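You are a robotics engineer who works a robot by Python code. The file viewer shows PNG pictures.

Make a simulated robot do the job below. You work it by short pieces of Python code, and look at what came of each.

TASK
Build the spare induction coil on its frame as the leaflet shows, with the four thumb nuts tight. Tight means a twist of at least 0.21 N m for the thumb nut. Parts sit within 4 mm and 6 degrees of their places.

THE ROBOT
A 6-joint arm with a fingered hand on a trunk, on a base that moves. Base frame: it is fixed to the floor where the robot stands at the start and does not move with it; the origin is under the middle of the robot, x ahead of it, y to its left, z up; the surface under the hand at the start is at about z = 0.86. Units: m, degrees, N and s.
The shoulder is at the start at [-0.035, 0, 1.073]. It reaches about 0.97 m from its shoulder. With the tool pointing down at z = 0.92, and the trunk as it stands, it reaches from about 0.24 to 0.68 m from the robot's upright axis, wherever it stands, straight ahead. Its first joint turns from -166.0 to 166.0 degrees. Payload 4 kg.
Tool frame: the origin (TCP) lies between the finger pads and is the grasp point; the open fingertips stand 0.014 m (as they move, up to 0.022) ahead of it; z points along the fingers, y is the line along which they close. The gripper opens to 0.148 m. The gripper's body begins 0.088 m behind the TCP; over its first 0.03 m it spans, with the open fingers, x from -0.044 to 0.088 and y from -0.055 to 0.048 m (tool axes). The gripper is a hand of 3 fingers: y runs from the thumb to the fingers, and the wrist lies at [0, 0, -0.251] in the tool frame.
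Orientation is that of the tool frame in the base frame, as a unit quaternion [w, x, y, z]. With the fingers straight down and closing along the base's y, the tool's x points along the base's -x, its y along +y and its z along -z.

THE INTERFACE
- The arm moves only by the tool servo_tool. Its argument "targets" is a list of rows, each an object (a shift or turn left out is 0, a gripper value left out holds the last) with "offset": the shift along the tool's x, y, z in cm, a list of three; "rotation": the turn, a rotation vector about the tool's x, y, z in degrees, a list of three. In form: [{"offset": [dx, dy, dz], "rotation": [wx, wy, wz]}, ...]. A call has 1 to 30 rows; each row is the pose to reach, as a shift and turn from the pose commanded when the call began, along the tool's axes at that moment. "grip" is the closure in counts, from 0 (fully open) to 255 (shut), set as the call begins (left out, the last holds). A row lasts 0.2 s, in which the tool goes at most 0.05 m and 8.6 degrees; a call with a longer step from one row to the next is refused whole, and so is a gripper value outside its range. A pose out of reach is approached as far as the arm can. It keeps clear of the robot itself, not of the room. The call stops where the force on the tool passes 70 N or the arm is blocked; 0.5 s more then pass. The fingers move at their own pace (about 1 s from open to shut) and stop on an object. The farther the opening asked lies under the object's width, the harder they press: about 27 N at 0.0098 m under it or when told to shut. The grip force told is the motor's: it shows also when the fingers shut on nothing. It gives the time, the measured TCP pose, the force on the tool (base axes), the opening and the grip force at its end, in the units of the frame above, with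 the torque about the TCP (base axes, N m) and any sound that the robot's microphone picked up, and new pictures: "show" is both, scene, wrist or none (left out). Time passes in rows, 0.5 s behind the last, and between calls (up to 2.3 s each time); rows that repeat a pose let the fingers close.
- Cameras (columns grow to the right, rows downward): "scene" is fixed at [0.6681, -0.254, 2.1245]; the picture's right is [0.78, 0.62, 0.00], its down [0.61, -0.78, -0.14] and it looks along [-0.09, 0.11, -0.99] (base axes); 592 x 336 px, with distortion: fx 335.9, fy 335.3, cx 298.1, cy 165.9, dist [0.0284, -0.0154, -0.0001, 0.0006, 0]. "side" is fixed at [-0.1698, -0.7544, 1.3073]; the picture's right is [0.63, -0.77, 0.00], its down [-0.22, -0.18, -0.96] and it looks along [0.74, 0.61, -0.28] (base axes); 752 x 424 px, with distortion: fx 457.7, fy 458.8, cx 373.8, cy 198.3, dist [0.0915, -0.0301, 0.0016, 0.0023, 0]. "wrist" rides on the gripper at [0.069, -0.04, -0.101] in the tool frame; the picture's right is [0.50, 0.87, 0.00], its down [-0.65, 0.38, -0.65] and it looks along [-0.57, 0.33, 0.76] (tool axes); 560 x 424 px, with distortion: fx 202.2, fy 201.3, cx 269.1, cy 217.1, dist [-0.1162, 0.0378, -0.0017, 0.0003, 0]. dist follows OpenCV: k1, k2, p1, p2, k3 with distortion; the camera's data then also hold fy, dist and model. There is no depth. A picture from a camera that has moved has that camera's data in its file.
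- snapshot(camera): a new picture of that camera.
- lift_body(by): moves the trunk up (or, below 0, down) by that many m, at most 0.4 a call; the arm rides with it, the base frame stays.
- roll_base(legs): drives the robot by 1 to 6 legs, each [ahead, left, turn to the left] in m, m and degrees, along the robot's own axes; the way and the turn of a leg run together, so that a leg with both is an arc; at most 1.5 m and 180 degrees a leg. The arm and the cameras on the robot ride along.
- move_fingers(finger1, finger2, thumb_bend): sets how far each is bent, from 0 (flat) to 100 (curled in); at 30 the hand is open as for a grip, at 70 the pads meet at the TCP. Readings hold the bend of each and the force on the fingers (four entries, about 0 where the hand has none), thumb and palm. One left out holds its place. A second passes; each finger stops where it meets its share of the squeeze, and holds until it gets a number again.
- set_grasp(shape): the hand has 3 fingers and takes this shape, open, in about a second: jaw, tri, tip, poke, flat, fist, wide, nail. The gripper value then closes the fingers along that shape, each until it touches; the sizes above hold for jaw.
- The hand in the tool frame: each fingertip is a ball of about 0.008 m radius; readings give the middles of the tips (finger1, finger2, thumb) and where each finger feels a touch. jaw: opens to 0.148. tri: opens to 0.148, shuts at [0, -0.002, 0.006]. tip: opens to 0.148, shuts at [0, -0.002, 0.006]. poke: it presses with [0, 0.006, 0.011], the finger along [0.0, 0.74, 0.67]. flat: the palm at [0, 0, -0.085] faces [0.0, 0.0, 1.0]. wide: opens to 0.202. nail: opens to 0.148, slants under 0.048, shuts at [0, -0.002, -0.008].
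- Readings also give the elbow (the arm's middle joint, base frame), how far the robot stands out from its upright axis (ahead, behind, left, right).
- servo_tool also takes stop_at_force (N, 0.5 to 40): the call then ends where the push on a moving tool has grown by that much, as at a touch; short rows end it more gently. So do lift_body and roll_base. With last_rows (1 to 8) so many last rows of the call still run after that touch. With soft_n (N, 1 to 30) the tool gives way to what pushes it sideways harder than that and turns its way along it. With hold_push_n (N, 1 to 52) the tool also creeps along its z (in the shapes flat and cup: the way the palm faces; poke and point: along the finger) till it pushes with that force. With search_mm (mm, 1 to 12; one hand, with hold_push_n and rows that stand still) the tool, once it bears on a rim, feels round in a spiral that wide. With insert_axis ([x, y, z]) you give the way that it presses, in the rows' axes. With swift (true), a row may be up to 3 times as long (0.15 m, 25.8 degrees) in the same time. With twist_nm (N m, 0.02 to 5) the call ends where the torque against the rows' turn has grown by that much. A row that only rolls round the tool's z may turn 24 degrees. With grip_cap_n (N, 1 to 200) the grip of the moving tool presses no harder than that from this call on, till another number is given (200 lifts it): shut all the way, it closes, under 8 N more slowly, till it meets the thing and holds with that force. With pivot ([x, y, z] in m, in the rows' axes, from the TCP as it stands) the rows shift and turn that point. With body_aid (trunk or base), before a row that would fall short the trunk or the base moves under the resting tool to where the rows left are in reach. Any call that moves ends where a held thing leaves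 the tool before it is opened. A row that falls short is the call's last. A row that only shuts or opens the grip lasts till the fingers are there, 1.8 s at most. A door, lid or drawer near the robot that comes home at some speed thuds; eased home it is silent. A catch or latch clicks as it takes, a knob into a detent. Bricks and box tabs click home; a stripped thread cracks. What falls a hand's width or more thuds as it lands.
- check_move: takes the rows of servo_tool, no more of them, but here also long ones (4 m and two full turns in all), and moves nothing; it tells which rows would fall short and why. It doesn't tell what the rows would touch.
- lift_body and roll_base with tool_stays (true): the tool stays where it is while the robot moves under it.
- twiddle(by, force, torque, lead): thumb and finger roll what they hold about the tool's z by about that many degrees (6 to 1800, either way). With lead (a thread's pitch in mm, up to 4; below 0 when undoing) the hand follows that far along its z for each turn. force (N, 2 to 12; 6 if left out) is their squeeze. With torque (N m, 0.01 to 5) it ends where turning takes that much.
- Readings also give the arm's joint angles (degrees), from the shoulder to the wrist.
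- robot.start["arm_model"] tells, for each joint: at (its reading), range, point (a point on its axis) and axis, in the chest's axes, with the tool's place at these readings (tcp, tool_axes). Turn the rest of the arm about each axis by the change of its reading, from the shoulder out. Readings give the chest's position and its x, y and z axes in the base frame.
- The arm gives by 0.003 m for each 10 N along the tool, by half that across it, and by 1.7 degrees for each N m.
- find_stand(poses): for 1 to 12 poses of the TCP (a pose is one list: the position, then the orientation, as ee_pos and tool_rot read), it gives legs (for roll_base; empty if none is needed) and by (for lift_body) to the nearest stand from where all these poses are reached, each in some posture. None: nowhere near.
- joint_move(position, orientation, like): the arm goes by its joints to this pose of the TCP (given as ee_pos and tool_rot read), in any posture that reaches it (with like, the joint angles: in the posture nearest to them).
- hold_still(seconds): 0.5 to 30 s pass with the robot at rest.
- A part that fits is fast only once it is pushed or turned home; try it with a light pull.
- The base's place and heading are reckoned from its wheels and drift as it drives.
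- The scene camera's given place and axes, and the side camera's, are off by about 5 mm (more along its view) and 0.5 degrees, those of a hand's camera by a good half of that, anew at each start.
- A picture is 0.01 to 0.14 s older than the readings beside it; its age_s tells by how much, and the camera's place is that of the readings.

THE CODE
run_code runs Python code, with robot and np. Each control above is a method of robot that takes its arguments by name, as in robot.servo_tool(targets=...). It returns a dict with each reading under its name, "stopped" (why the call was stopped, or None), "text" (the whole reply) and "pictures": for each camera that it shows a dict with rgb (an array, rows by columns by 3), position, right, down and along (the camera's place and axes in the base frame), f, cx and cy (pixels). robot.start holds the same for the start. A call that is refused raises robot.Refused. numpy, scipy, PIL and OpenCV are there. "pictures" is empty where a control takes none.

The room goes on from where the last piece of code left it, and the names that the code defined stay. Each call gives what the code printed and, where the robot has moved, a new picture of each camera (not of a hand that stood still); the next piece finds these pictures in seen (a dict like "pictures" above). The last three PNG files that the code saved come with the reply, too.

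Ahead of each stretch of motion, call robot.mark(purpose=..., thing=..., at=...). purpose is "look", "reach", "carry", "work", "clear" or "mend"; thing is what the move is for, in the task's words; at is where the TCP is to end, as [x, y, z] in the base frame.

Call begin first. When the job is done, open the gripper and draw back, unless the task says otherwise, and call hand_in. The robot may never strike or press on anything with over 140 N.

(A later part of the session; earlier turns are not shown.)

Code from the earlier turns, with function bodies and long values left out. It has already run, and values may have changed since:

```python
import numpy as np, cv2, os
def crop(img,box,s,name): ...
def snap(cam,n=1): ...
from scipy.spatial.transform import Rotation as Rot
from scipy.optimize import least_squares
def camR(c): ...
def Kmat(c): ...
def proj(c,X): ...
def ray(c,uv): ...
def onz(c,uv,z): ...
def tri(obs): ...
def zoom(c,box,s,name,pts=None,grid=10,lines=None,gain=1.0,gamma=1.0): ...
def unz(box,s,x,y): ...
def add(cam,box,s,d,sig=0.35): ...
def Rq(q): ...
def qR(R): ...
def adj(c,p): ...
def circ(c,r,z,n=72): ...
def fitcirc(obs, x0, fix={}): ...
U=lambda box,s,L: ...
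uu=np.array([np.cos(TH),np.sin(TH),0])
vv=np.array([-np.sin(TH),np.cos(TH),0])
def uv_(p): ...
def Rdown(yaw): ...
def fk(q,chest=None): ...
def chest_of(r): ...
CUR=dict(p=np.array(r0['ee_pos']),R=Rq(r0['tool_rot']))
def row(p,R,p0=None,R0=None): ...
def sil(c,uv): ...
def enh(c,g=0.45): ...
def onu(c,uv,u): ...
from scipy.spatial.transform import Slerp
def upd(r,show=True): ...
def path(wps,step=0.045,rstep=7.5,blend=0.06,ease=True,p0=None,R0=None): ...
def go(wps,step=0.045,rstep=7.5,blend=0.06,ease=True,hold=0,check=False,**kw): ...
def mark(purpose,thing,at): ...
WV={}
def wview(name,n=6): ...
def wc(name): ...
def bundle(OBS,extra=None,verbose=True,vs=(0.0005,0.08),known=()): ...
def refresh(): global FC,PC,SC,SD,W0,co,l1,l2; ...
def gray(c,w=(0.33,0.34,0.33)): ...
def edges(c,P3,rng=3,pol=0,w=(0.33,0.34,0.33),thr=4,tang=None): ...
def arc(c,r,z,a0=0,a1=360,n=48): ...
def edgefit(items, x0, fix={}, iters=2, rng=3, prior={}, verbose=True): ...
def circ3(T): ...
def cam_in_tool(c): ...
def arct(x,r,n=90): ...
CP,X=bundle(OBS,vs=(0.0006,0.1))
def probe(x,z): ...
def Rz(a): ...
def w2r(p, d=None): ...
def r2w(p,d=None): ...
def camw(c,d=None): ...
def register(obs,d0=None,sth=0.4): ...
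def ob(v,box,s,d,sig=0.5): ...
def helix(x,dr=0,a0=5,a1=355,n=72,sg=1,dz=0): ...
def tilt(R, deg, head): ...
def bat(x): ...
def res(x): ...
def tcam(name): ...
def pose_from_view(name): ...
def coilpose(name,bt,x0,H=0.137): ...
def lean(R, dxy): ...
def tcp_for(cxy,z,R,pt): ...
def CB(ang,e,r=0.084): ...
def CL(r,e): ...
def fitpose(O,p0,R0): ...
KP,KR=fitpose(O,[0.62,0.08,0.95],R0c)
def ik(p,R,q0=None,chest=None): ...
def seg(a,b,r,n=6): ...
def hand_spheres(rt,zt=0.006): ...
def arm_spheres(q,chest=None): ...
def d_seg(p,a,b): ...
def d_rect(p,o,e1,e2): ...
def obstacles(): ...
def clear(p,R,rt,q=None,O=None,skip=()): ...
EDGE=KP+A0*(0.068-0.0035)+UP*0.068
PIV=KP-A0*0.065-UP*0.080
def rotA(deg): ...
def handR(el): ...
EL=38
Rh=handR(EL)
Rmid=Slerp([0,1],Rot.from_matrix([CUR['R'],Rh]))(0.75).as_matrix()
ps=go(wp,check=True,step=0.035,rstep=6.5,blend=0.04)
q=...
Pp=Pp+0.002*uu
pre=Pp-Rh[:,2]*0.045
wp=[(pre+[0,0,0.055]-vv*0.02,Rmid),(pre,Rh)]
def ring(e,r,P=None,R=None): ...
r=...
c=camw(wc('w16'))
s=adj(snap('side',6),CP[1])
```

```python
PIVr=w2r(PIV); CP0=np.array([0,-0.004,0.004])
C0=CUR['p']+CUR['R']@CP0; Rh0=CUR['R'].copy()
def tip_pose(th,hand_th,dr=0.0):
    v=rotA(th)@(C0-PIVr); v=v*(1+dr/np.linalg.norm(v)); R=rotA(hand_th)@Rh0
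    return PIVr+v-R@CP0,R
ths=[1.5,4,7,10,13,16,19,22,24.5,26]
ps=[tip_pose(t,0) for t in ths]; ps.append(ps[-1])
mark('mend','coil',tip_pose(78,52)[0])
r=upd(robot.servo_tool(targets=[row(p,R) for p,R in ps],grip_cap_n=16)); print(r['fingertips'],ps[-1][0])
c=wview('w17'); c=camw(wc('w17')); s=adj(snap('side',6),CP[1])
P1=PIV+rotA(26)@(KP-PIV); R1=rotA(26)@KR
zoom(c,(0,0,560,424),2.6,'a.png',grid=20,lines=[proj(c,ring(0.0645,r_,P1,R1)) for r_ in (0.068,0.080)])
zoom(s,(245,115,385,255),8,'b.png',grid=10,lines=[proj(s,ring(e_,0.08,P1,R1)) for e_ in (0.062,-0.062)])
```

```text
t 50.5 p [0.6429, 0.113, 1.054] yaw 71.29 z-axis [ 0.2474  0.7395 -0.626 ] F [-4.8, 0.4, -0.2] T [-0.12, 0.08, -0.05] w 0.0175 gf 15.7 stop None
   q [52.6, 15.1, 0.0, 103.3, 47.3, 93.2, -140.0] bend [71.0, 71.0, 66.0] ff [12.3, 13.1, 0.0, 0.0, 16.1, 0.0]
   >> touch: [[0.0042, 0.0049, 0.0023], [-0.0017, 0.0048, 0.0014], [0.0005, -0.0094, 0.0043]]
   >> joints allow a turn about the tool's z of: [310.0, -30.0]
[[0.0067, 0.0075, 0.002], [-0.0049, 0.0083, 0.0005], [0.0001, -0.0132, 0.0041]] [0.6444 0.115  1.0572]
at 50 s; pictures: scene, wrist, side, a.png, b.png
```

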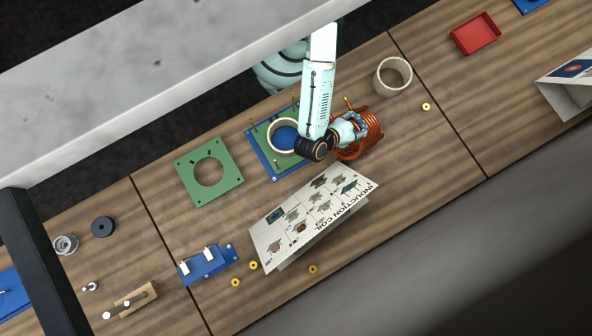

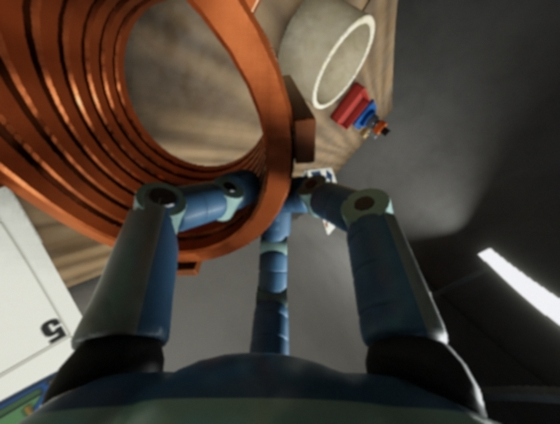

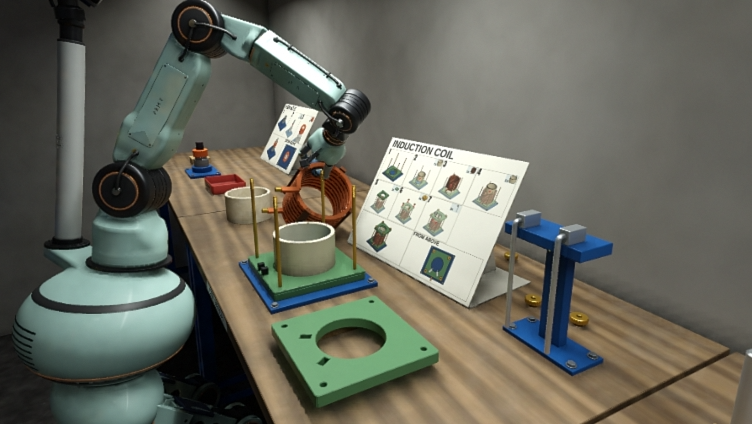

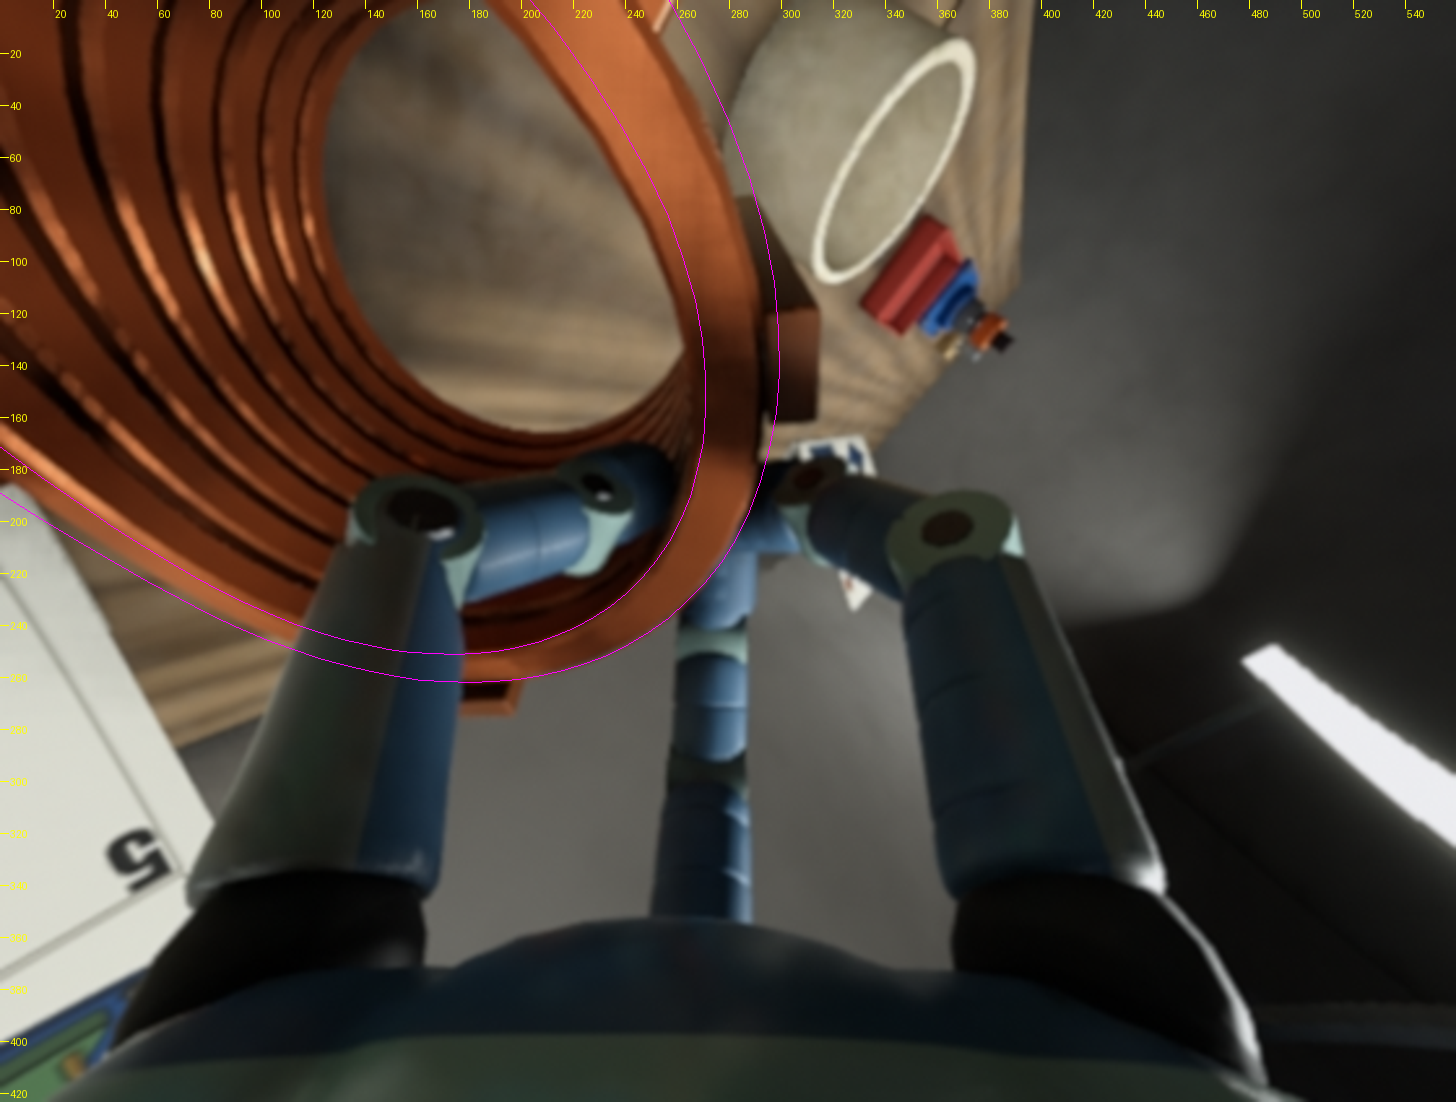

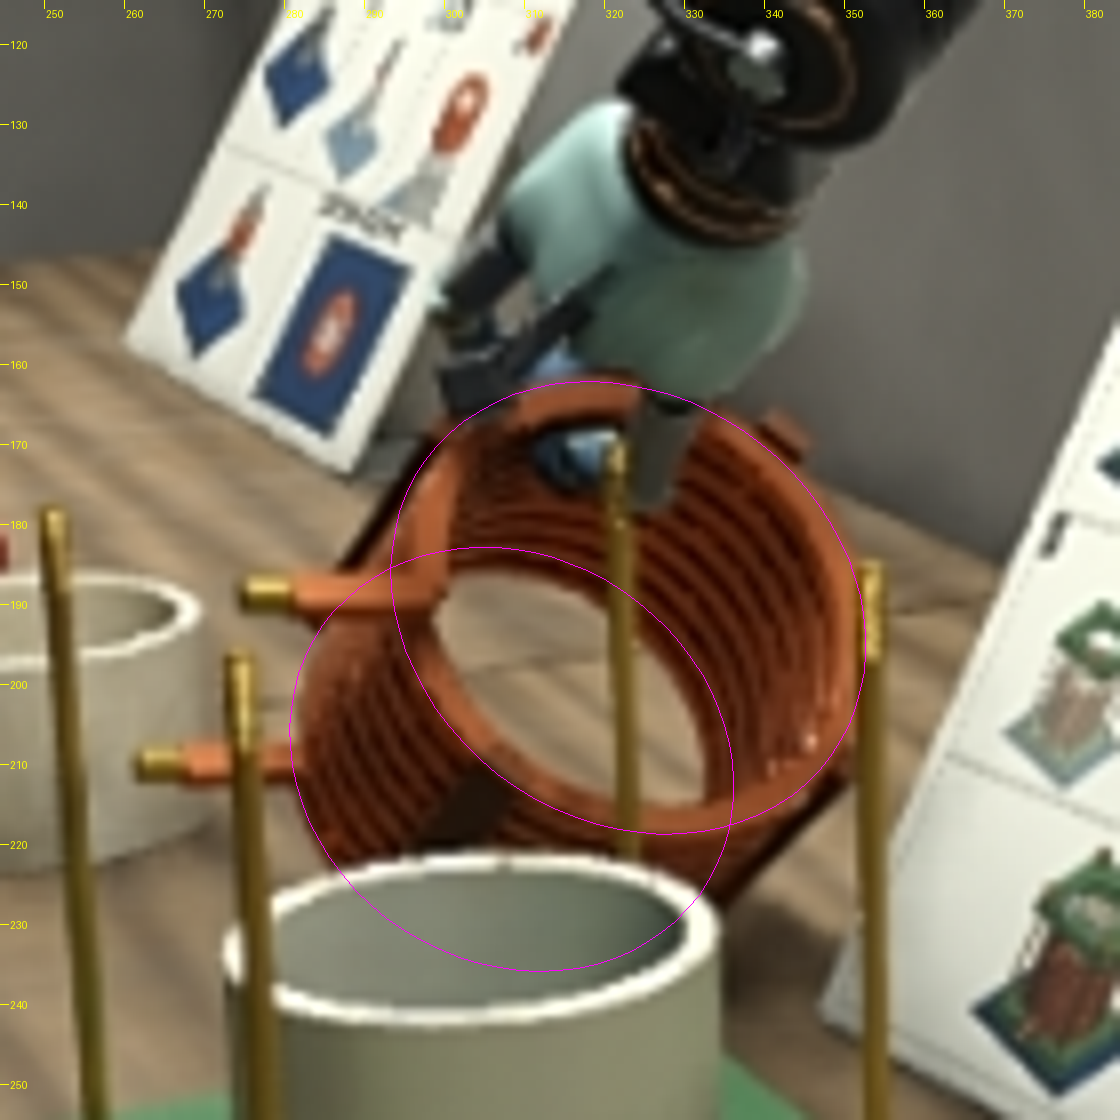

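```python
ths=[28,31.5,36,41,46,51,56,61,65.5,69.5,73,75.5,77]
ps=[]
for t in ths:
    p,R=tip_pose(t,t-26); ps.append((p+[0,0,0.004*np.clip((t-55)/23,0,1)-0.001],R))
ps.append(ps[-1])
q=None
for p,R in ps[::3]:
    q,e=ik(p,R,q); print(np.round(q),clear(p,R,0.015,q))
r=upd(robot.servo_tool(targets=[row(p,R) for p,R in ps],grip_cap_n=22)); print(r['fingertips'],ps[-1][0])
c=wview('w18'); c=camw(wc('w18')); s=adj(snap('side',6),CP[1])
P1=PIV+rotA(77.9)@(KP-PIV)+[0,0,0.004]; R1=rotA(77.9)@KR
zoom(c,(0,0,560,424),2.6,'a.png',grid=20,lines=[proj(c,ring(0.0645,r_,P1,R1)) for r_ in (0.068,0.080)])
zoom(s,(225,115,365,255),8,'b.png',grid=10,lines=[proj(s,ring(e_,0.08,P1,R1)) for e_ in (0.062,-0.062)])
```

```text
[  51.   14.    0.  104.   47.   92. -139.] {'C': 0.025}
[  42.    6.    0.  108.   41.   79. -129.] {}
[  27.    0.    0.  112.   29.   65. -112.] {}
[ 13.   0.   0. 112.  13.  57. -91.] {}
[  6.   3.   0. 112.   2.  55. -78.] {}
t 53.5 p [0.6951, 0.2583, 0.9828] yaw 72.06 z-axis [ 0.011   0.0185 -0.9998] F [1.2, 1.2, -5.5] T [-0.01, 0.01, 0.0] w 0.0166 gf 22.1 stop None
   q [5.5, 2.4, 0.0, 112.2, 2.7, 54.6, -78.9] bend [71.0, 71.0, 66.0] ff [0.0, 0.1, 0.0, 0.0, 17.7, 0.1]
   >> touch: [-, -, [0.0003, -0.0102, 0.0049]]
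   >> joints allow a turn about the tool's z of: [250.0, -90.0]
[[0.0061, 0.0084, 0.0021], [-0.0046, 0.0075, 0.001], [-0.0002, -0.0143, 0.0047]] [0.6918 0.2573 0.9816]
at 54 s; pictures: scene, wrist, side, a.png, b.png
```

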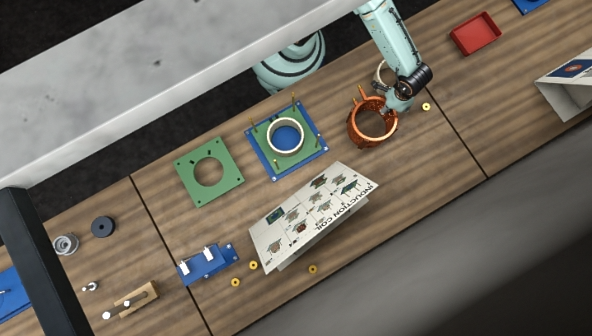

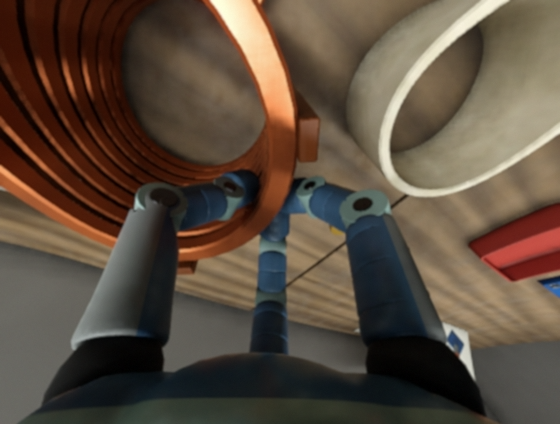

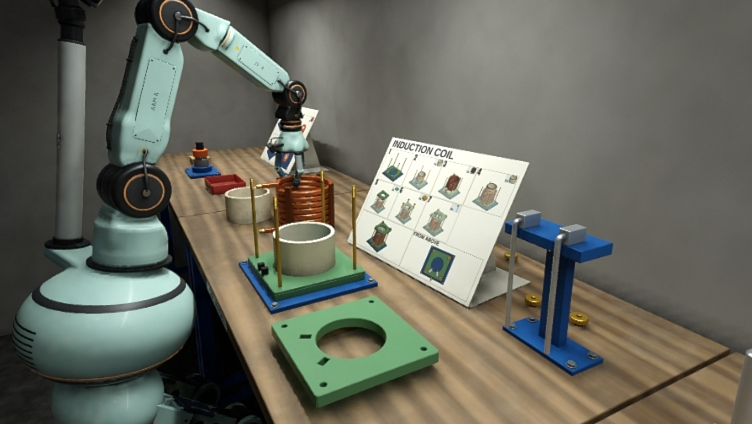

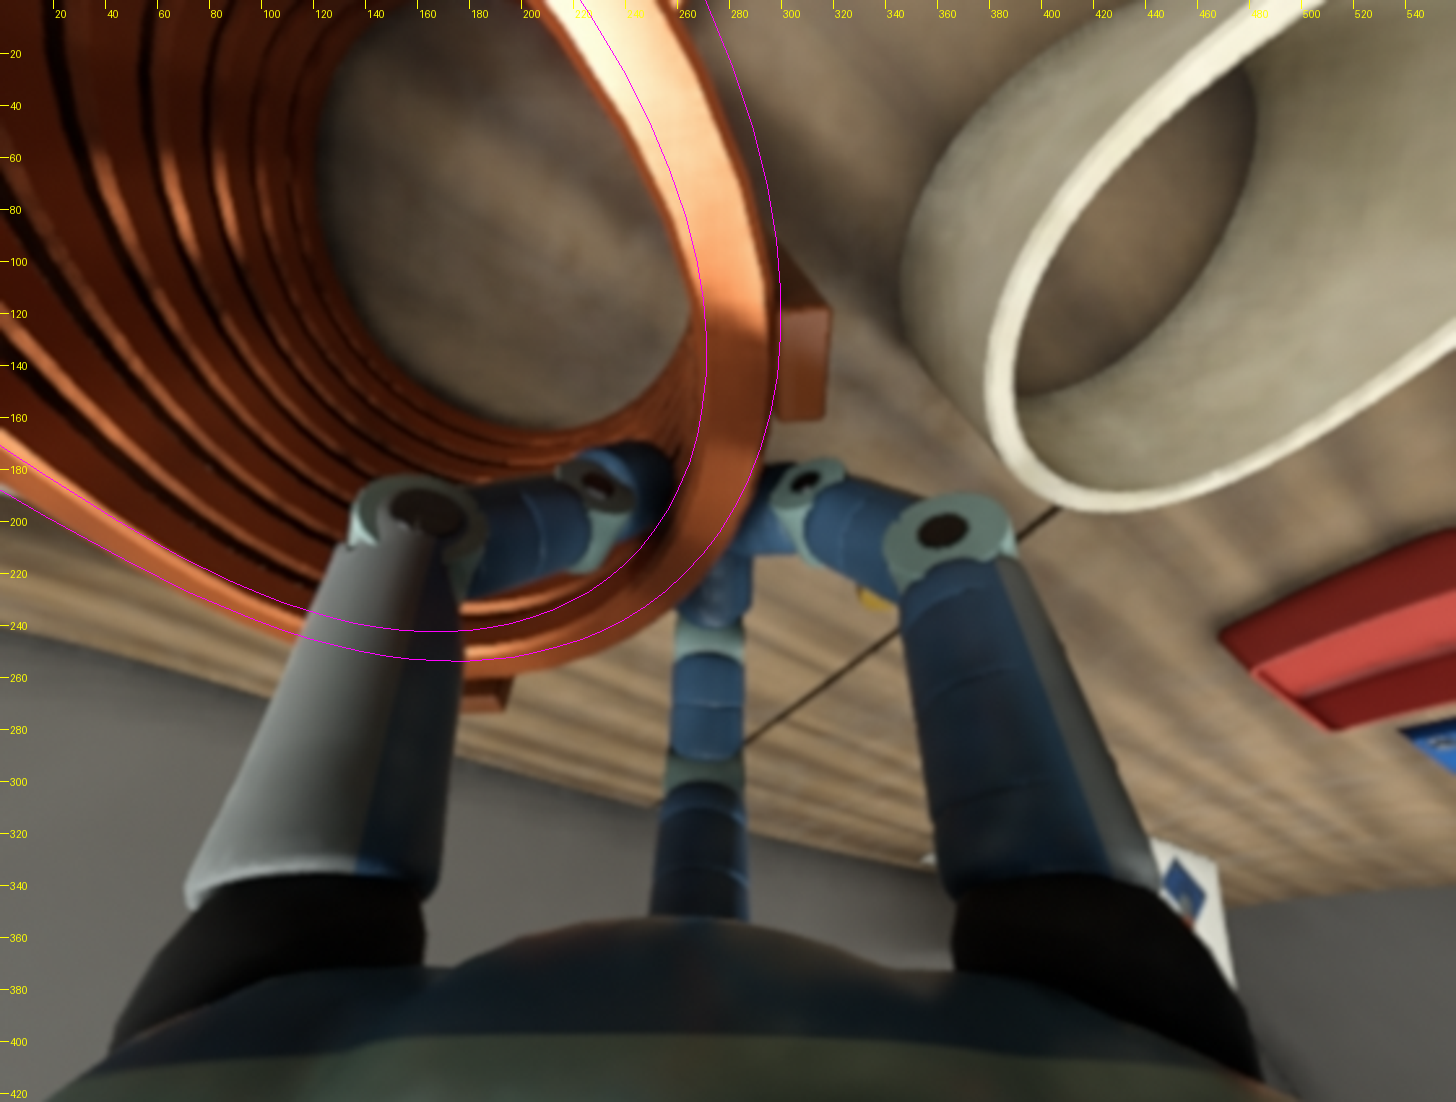

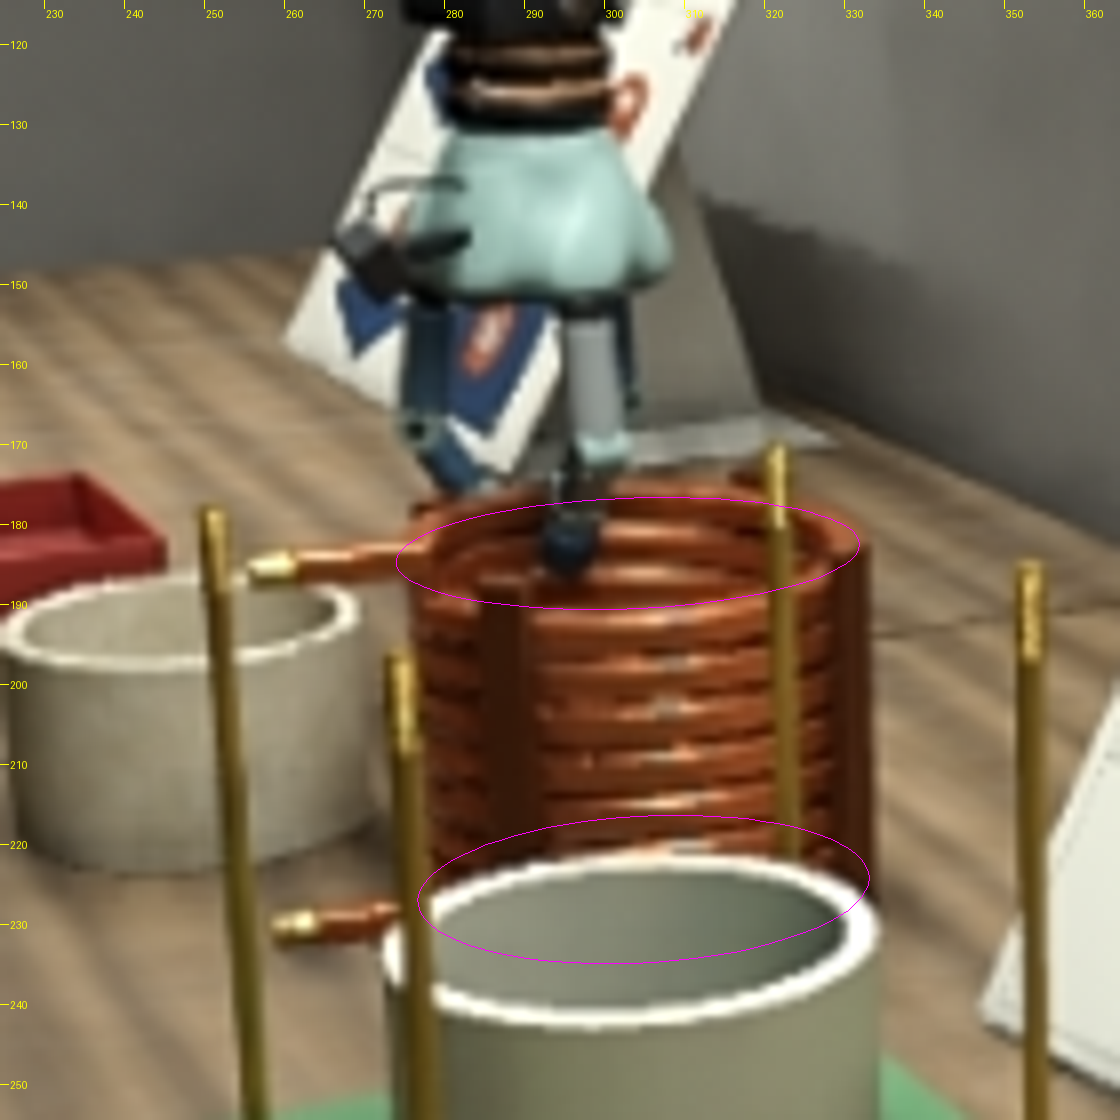

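```python
p=CUR['p'].copy(); R=CUR['R'].copy()
mark('mend','coil',p+[0,0,-0.004])
r=go([(p+[0.0005,0.0015,-0.0045],R)],step=0.0015,ease=False,hold=1)
if r['ft_force'][2]>-2.5:
    upd(robot.servo_tool(targets=[{}],grip=170),show=False)
    print(P1,np.degrees(np.arctan2(R1[1,0],R1[0,0])))
    y_=np.degrees(np.arctan2(R1[1,0],R1[0,0]))-120
    t=w2r([P1[0]+0.002,P1[1],1.045]); mark('mend','coil',t)
    go([(p+[0,0,0.05],R),(t,Rdown(y_))],step=0.03,blend=0.02)
    upd(robot.set_grasp(shape='wide'))
    c=wview('w19'); c=camw(wc('w19'))
    zoom(c,(0,0,560,424),2.6,'a.png',grid=20,pts=proj(c,bat([P1[0],P1[1],0.0839,0.9987,np.radians(y_+120)])))
```

```text
t 54.6 p [0.6941, 0.2603, 0.9808] yaw 72.06 z-axis [ 0.0133  0.0202 -0.9997] F [-0.1, -0.6, 1.3] T [-0.08, 0.07, 0.03] w 0.0166 gf 22.2 stop None
   q [5.3, 2.6, 0.0, 112.3, 2.5, 54.2, -78.6] bend [71.0, 72.0, 66.0] ff [0.0, 20.7, 0.0, 0.0, 19.3, 0.0]
   >> touch: [-, [-0.0016, 0.0055, 0.001], [0.0002, -0.0091, 0.0051]]
   >> joints allow a turn about the tool's z of: [250.0, -90.0]
[0.6623 0.1826 0.9297] 149.4843184087785
t 58.9 p [0.6656, 0.1868, 1.0426] yaw 29.23 z-axis [-0.003  -0.0052 -1.    ] F [0.6, 0.1, -0.2] T [-0.01, 0.02, 0.0] w 0.0497 gf 0.0 stop None
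   q [16.7, -2.9, 0.0, 108.7, 3.0, 64.3, -46.9] bend [57.0, 57.0, 56.0] ff [0.1, 0.1, 0.0, 0.1, 0.1, 0.0]
   >> joints allow a turn about the tool's z of: [220.0, -120.0]
t 59.8 p [0.6655, 0.1869, 1.0427] yaw 29.33 z-axis [-0.001  -0.0017 -1.    ] F [-0.5, -0.4, 0.0] T [0.01, 0.03, -0.02] w 0.1666 gf 0.1 stop None
   q [16.7, -2.9, 0.0, 108.7, 3.1, 64.3, -47.1] bend [6.0, 6.0, 33.0] ff [0.0, 0.0, 0.0, 0.0, 0.0, 0.1]
at 60 s; pictures: scene, wrist, side, a.png
```

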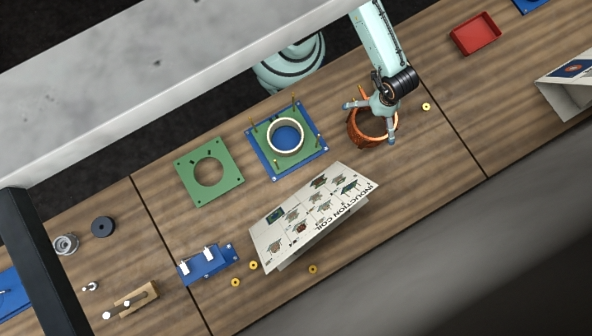

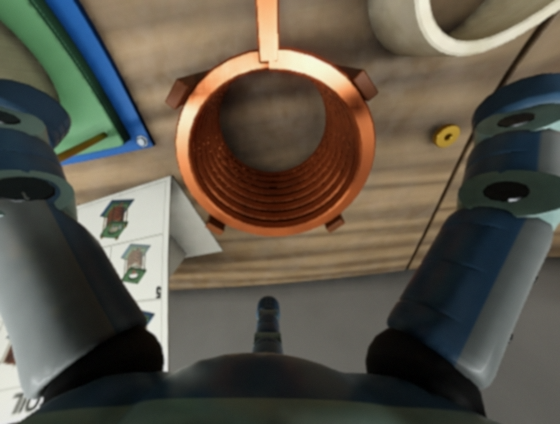

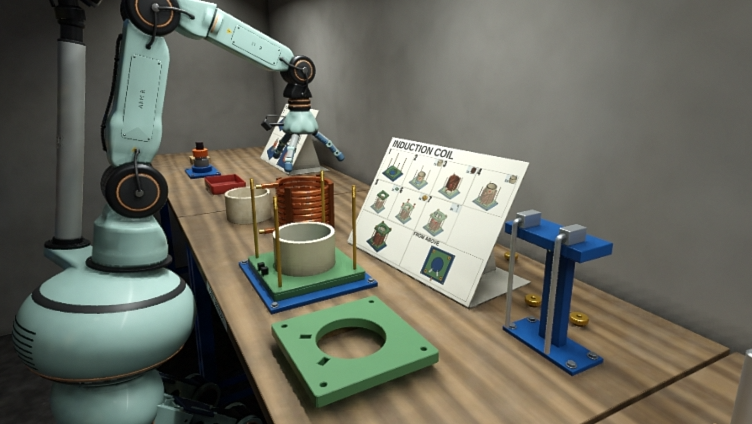

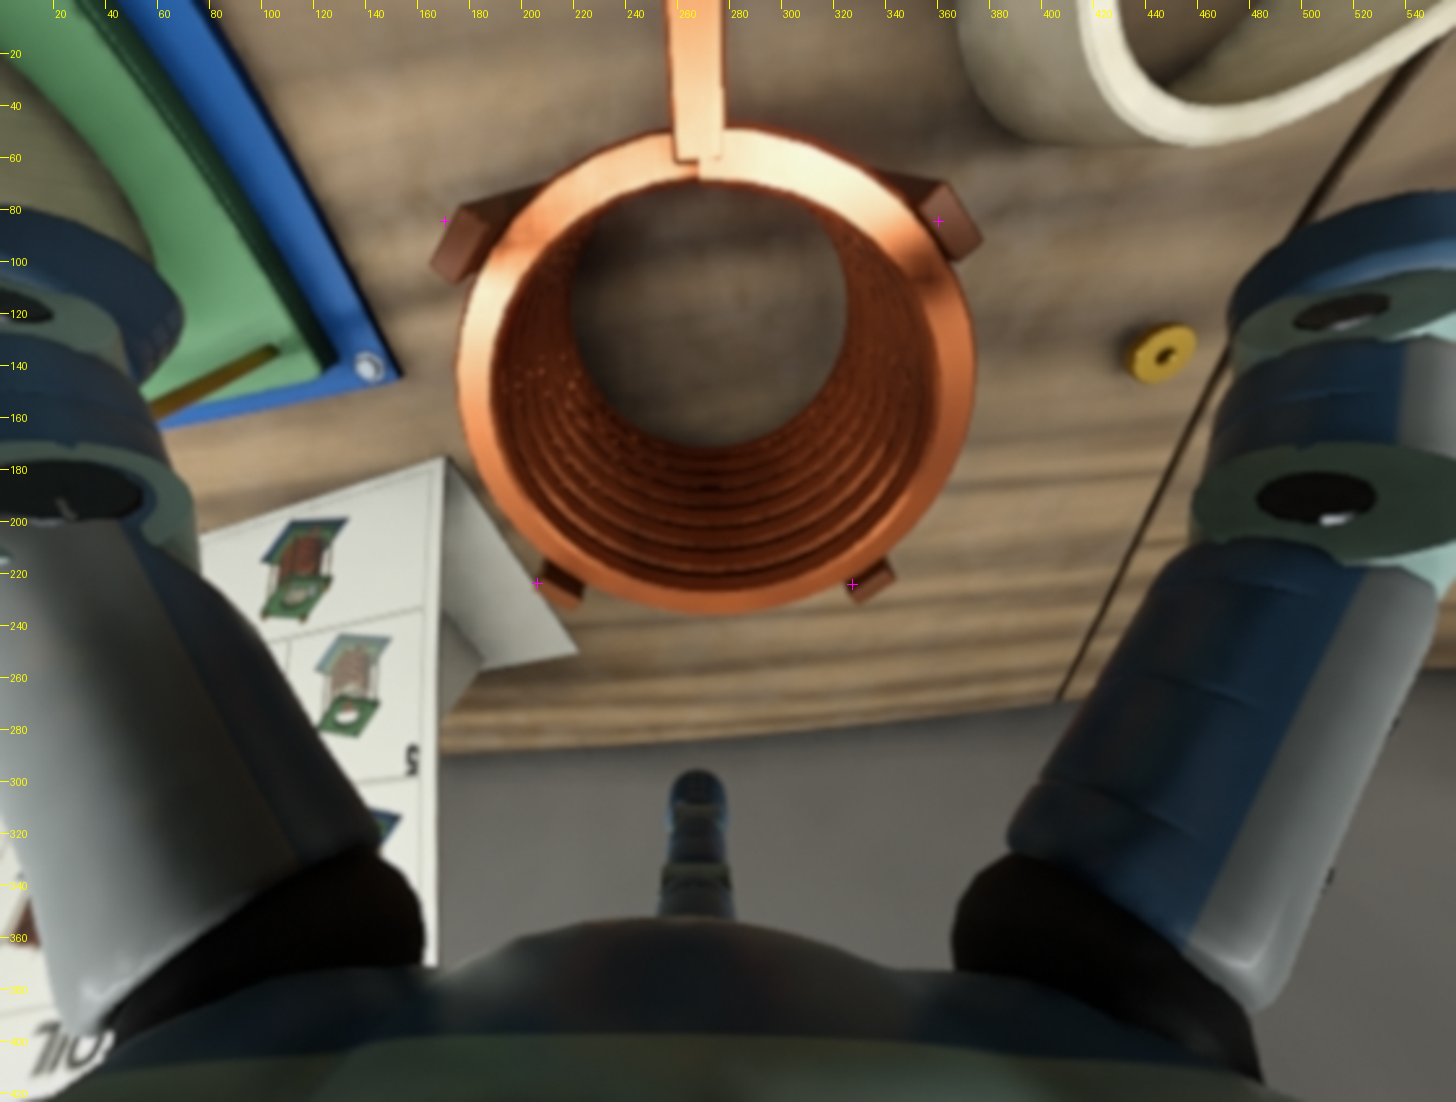

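```python
uvb=U((0,0),2.6,[(461,243),(951,221),(559,594),(872,587)])
s_=least_squares(lambda x:np.r_[((proj(c,bat(x))-uvb)/0.5).ravel(),(x[2]-0.0839)/0.0003,(x[3]-0.9987)/0.002],[P1[0],P1[1],0.084,1.0,np.radians(150)],x_scale=0.001); BX=s_.x; print(BX,np.degrees(BX[4]),np.round(s_.fun,1))
yawc=np.degrees(BX[4])-120; Rc=Rdown(yawc)
tg=w2r([BX[0],BX[1],0.973])-Rc@np.array([0.001,-0.001,0])
mark('mend','coil',tg)
r=go([(tg+[0,0,0.035],Rc),(tg,Rc)],step=0.02,blend=0.01,grip=8,grip_cap_n=200,hold=1); print(tg,r['fingertips'])
r=upd(robot.servo_tool(targets=[{}]*3,grip=255)); print(r['fingertips'])
c=wview('w20'); zoom(c,(0,0,560,424),2.6,'a.png',grid=20)
s=adj(snap('side',6),CP[1]); zoom(s,(245,115,365,245),9,'b.png',grid=10)
```

```text
[0.6669 0.1859 0.0839 0.9994 2.6488] 151.76659907003364 [-0.5  0.1  0.3  0.7 -0.2 -0.1  0.4 -1.1  0.1  0.4]
t 61.6 p [0.6704, 0.1863, 0.9742] yaw 31.59 z-axis [-0.0047 -0.0043 -1.    ] F [0.6, -0.3, -0.7] T [0.0, 0.02, -0.03] w 0.1962 gf 0.0 stop None
   q [15.9, 2.2, 0.0, 114.5, 3.3, 53.5, -49.0] bend [8.0, 8.0, 2.0] ff [0.0, 0.0, 0.1, 0.0, 0.0, 0.0]
   >> joints allow a turn about the tool's z of: [220.0, -120.0]
[0.6704 0.1881 0.973 ] [[0.0922, 0.0547, -0.0094], [-0.0917, 0.0535, -0.0096], [0.0001, -0.106, -0.0107]]
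t 64.4 p [0.6705, 0.1857, 0.9751] yaw 31.43 z-axis [-0.0027 -0.0008 -1.    ] F [-0.6, -1.1, 1.9] T [0.1, 0.0, -0.03] w 0.1406 gf 27.2 stop None
   q [16.0, 2.3, 0.0, 114.4, 3.5, 53.6, -49.2] bend [27.0, 27.0, 31.0] ff [27.3, 28.0, 0.2, 0.0, 29.5, 0.0]
   >> mean force: [0.11, -0.18, 0.98]
   >> touch: [[0.0686, 0.0397, -0.0207], [-0.0686, 0.0412, -0.0115], [0.0002, -0.078, -0.0077]]
   >> joints allow a turn about the tool's z of: [220.0, -120.0]
[[0.074, 0.0426, 0.0007], [-0.0751, 0.0432, 0.0019], [0.0005, -0.0832, 0.004]]
at 64 s; pictures: scene, wrist, side, a.png, b.png
```

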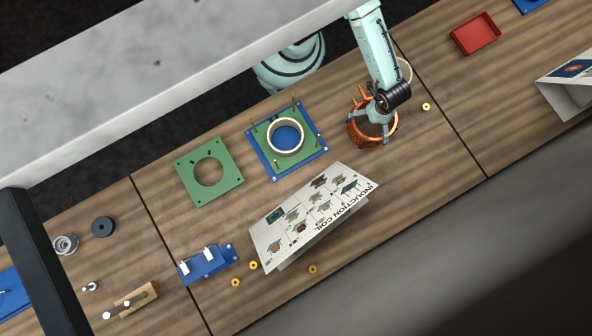

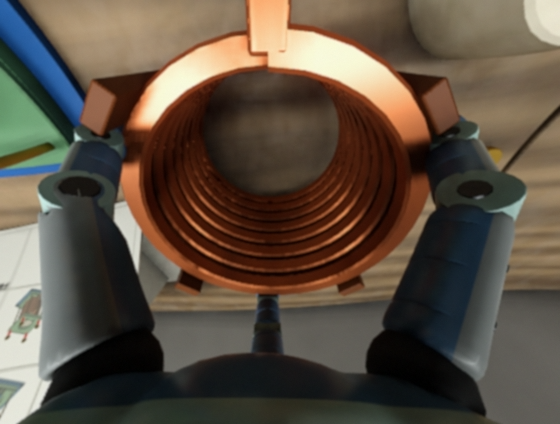

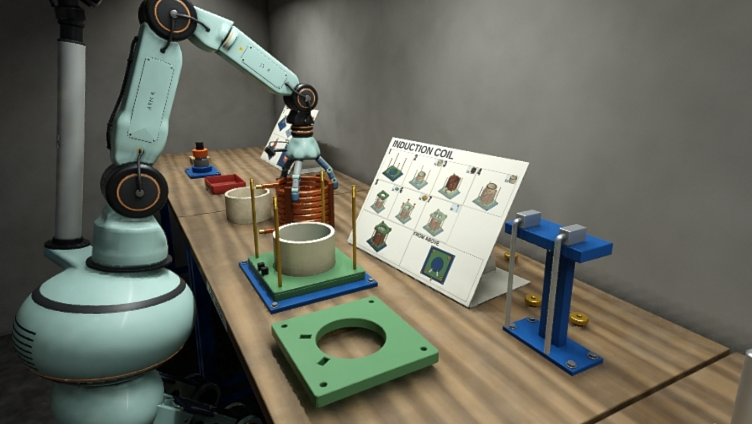

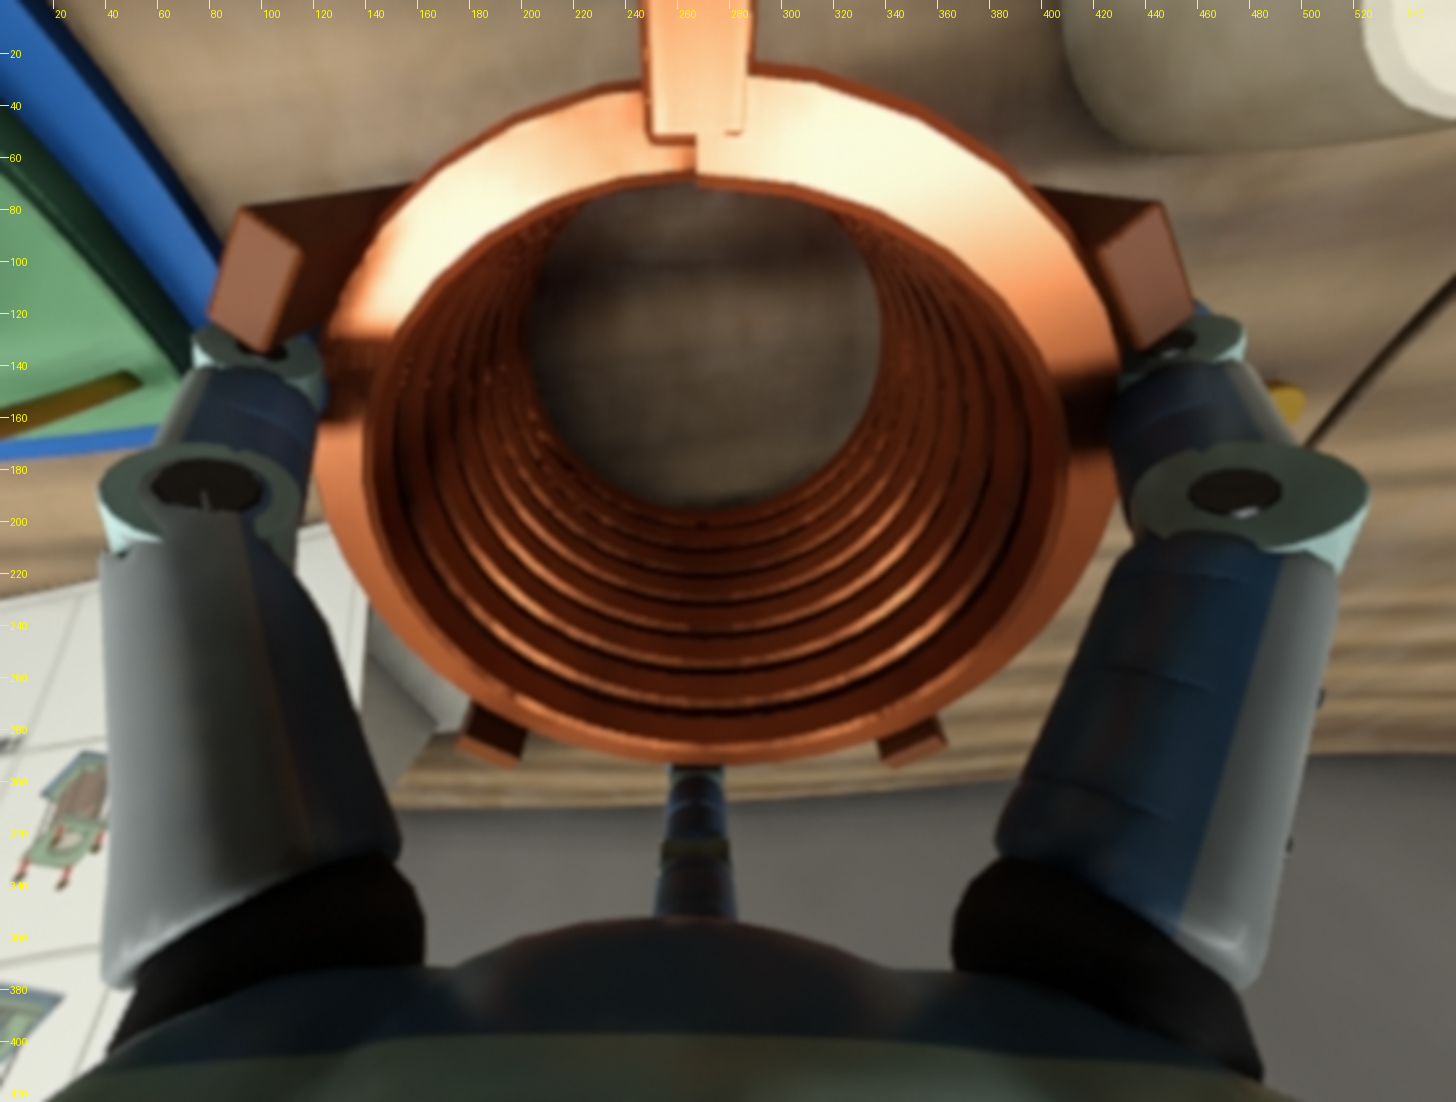

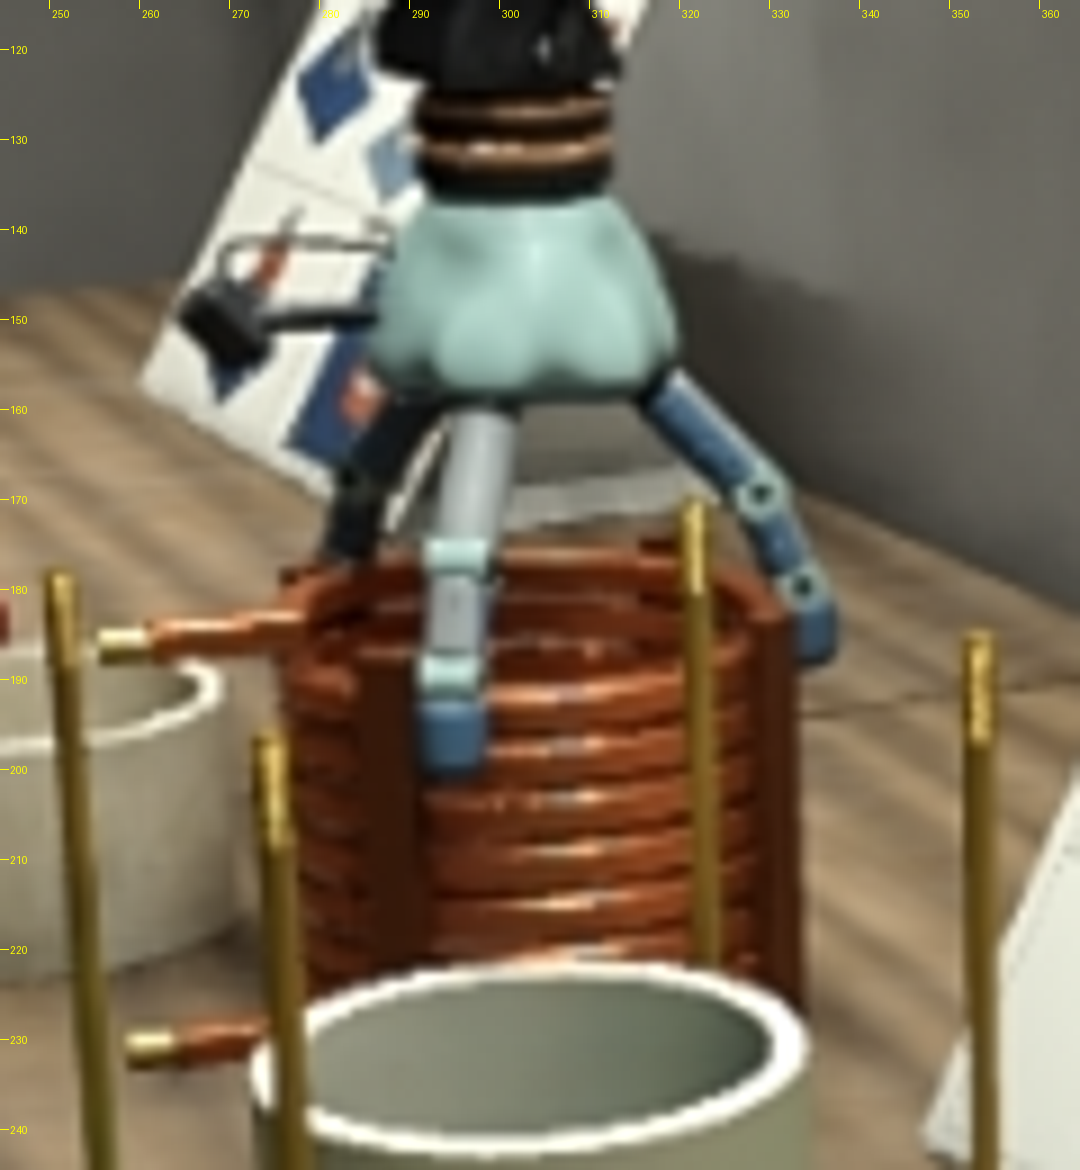

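```python
PG=CUR['p'].copy(); RG=CUR['R'].copy()
mark('mend','coil',PG+[0,0,0.015])
r=go([(PG+[0,0,0.016],RG)],step=0.005,hold=1); print(r['fingertips'])
a=wview('w21',2)
r=upd(robot.hold_still(seconds=2)); print(r['fingertips'])
b=wview('w22',2)
def shift(a,b,box):
    A=gray(a)[box[1]:box[3],box[0]:box[2]].astype(np.float32); B=gray(b)[box[1]-10:box[3]+10,box[0]-10:box[2]+10].astype(np.float32)
    A=cv2.resize(A,None,fx=5,fy=5,interpolation=cv2.INTER_CUBIC); B=cv2.resize(B,None,fx=5,fy=5,interpolation=cv2.INTER_CUBIC)
    m=cv2.matchTemplate(B,A,cv2.TM_CCOEFF_NORMED); j,i=np.unravel_index(m.argmax(),m.shape); return (i/5-10,j/5-10,round(float(m.max()),2))
for nm,bx in dict(Lf=(85,75,120,125),Rf=(420,72,455,120),Lb=(172,270,205,298),Rb=(335,272,368,298)).items():
    print(nm,shift(WV['w20'],a,bx),shift(a,b,bx))
zoom(b,(0,0,560,424),2.6,'a.png',grid=20)
```

```text
t 66.0 p [0.6717, 0.1855, 0.9895] yaw 31.59 z-axis [-0.0037 -0.0025 -1.    ] F [0.2, 0.5, -17.2] T [-0.03, -0.03, -0.01] w 0.1399 gf 27.4 stop None
   q [15.9, 1.1, 0.0, 113.1, 3.1, 56.0, -48.9] bend [28.0, 27.0, 31.0] ff [26.1, 27.9, 0.0, 0.0, 32.6, 0.1]
   >> touch: [[0.0707, 0.0396, -0.0198], [-0.0687, 0.0409, -0.0107], [-0.0006, -0.0782, -0.0079]]
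   >> joints allow a turn about the tool's z of: [220.0, -120.0]
[[0.074, 0.0426, 0.0007], [-0.0743, 0.0438, 0.0026], [0.0005, -0.0832, 0.004]]
t 68.0 p [0.6716, 0.1854, 0.9895] yaw 31.59 z-axis [-0.0037 -0.0025 -1.    ] F [-1.3, -0.7, -16.5] T [0.02, -0.05, 0.02] w 0.1403 gf 27.4 stop None
   q [15.9, 1.1, 0.0, 113.1, 3.2, 56.0, -48.9] bend [27.0, 27.0, 31.0] ff [23.3, 26.4, 0.1, 0.0, 33.4, 0.1]
   >> mean force: [0.11, 0.09, -16.6]
   >> touch: [[0.0698, 0.0387, -0.0102], [-0.0692, 0.0398, -0.0101], [-0.0002, -0.0778, -0.009]]
[[0.0755, 0.0421, 0.0018], [-0.0746, 0.0421, 0.0019], [0.0005, -0.0832, 0.004]]
Lf (np.float64(2.8000000000000007), np.float64(-1.0), 0.94) (np.float64(1.5999999999999996), np.float64(-0.5999999999999996), 0.98)
Rf (np.float64(-2.2), np.float64(-1.4000000000000004), 0.99) (np.float64(-1.8000000000000007), np.float64(-0.5999999999999996), 0.99)
Lb (np.float64(0.0), np.float64(-1.1999999999999993), 0.91) (np.float64(0.1999999999999993), np.float64(0.1999999999999993), 1.0)
Rb (np.float64(-0.1999999999999993), np.float64(-2.0), 0.92) (np.float64(-0.1999999999999993), np.float64(-0.8000000000000007), 0.99)
at 68 s; pictures: scene, wrist, side, a.png
```

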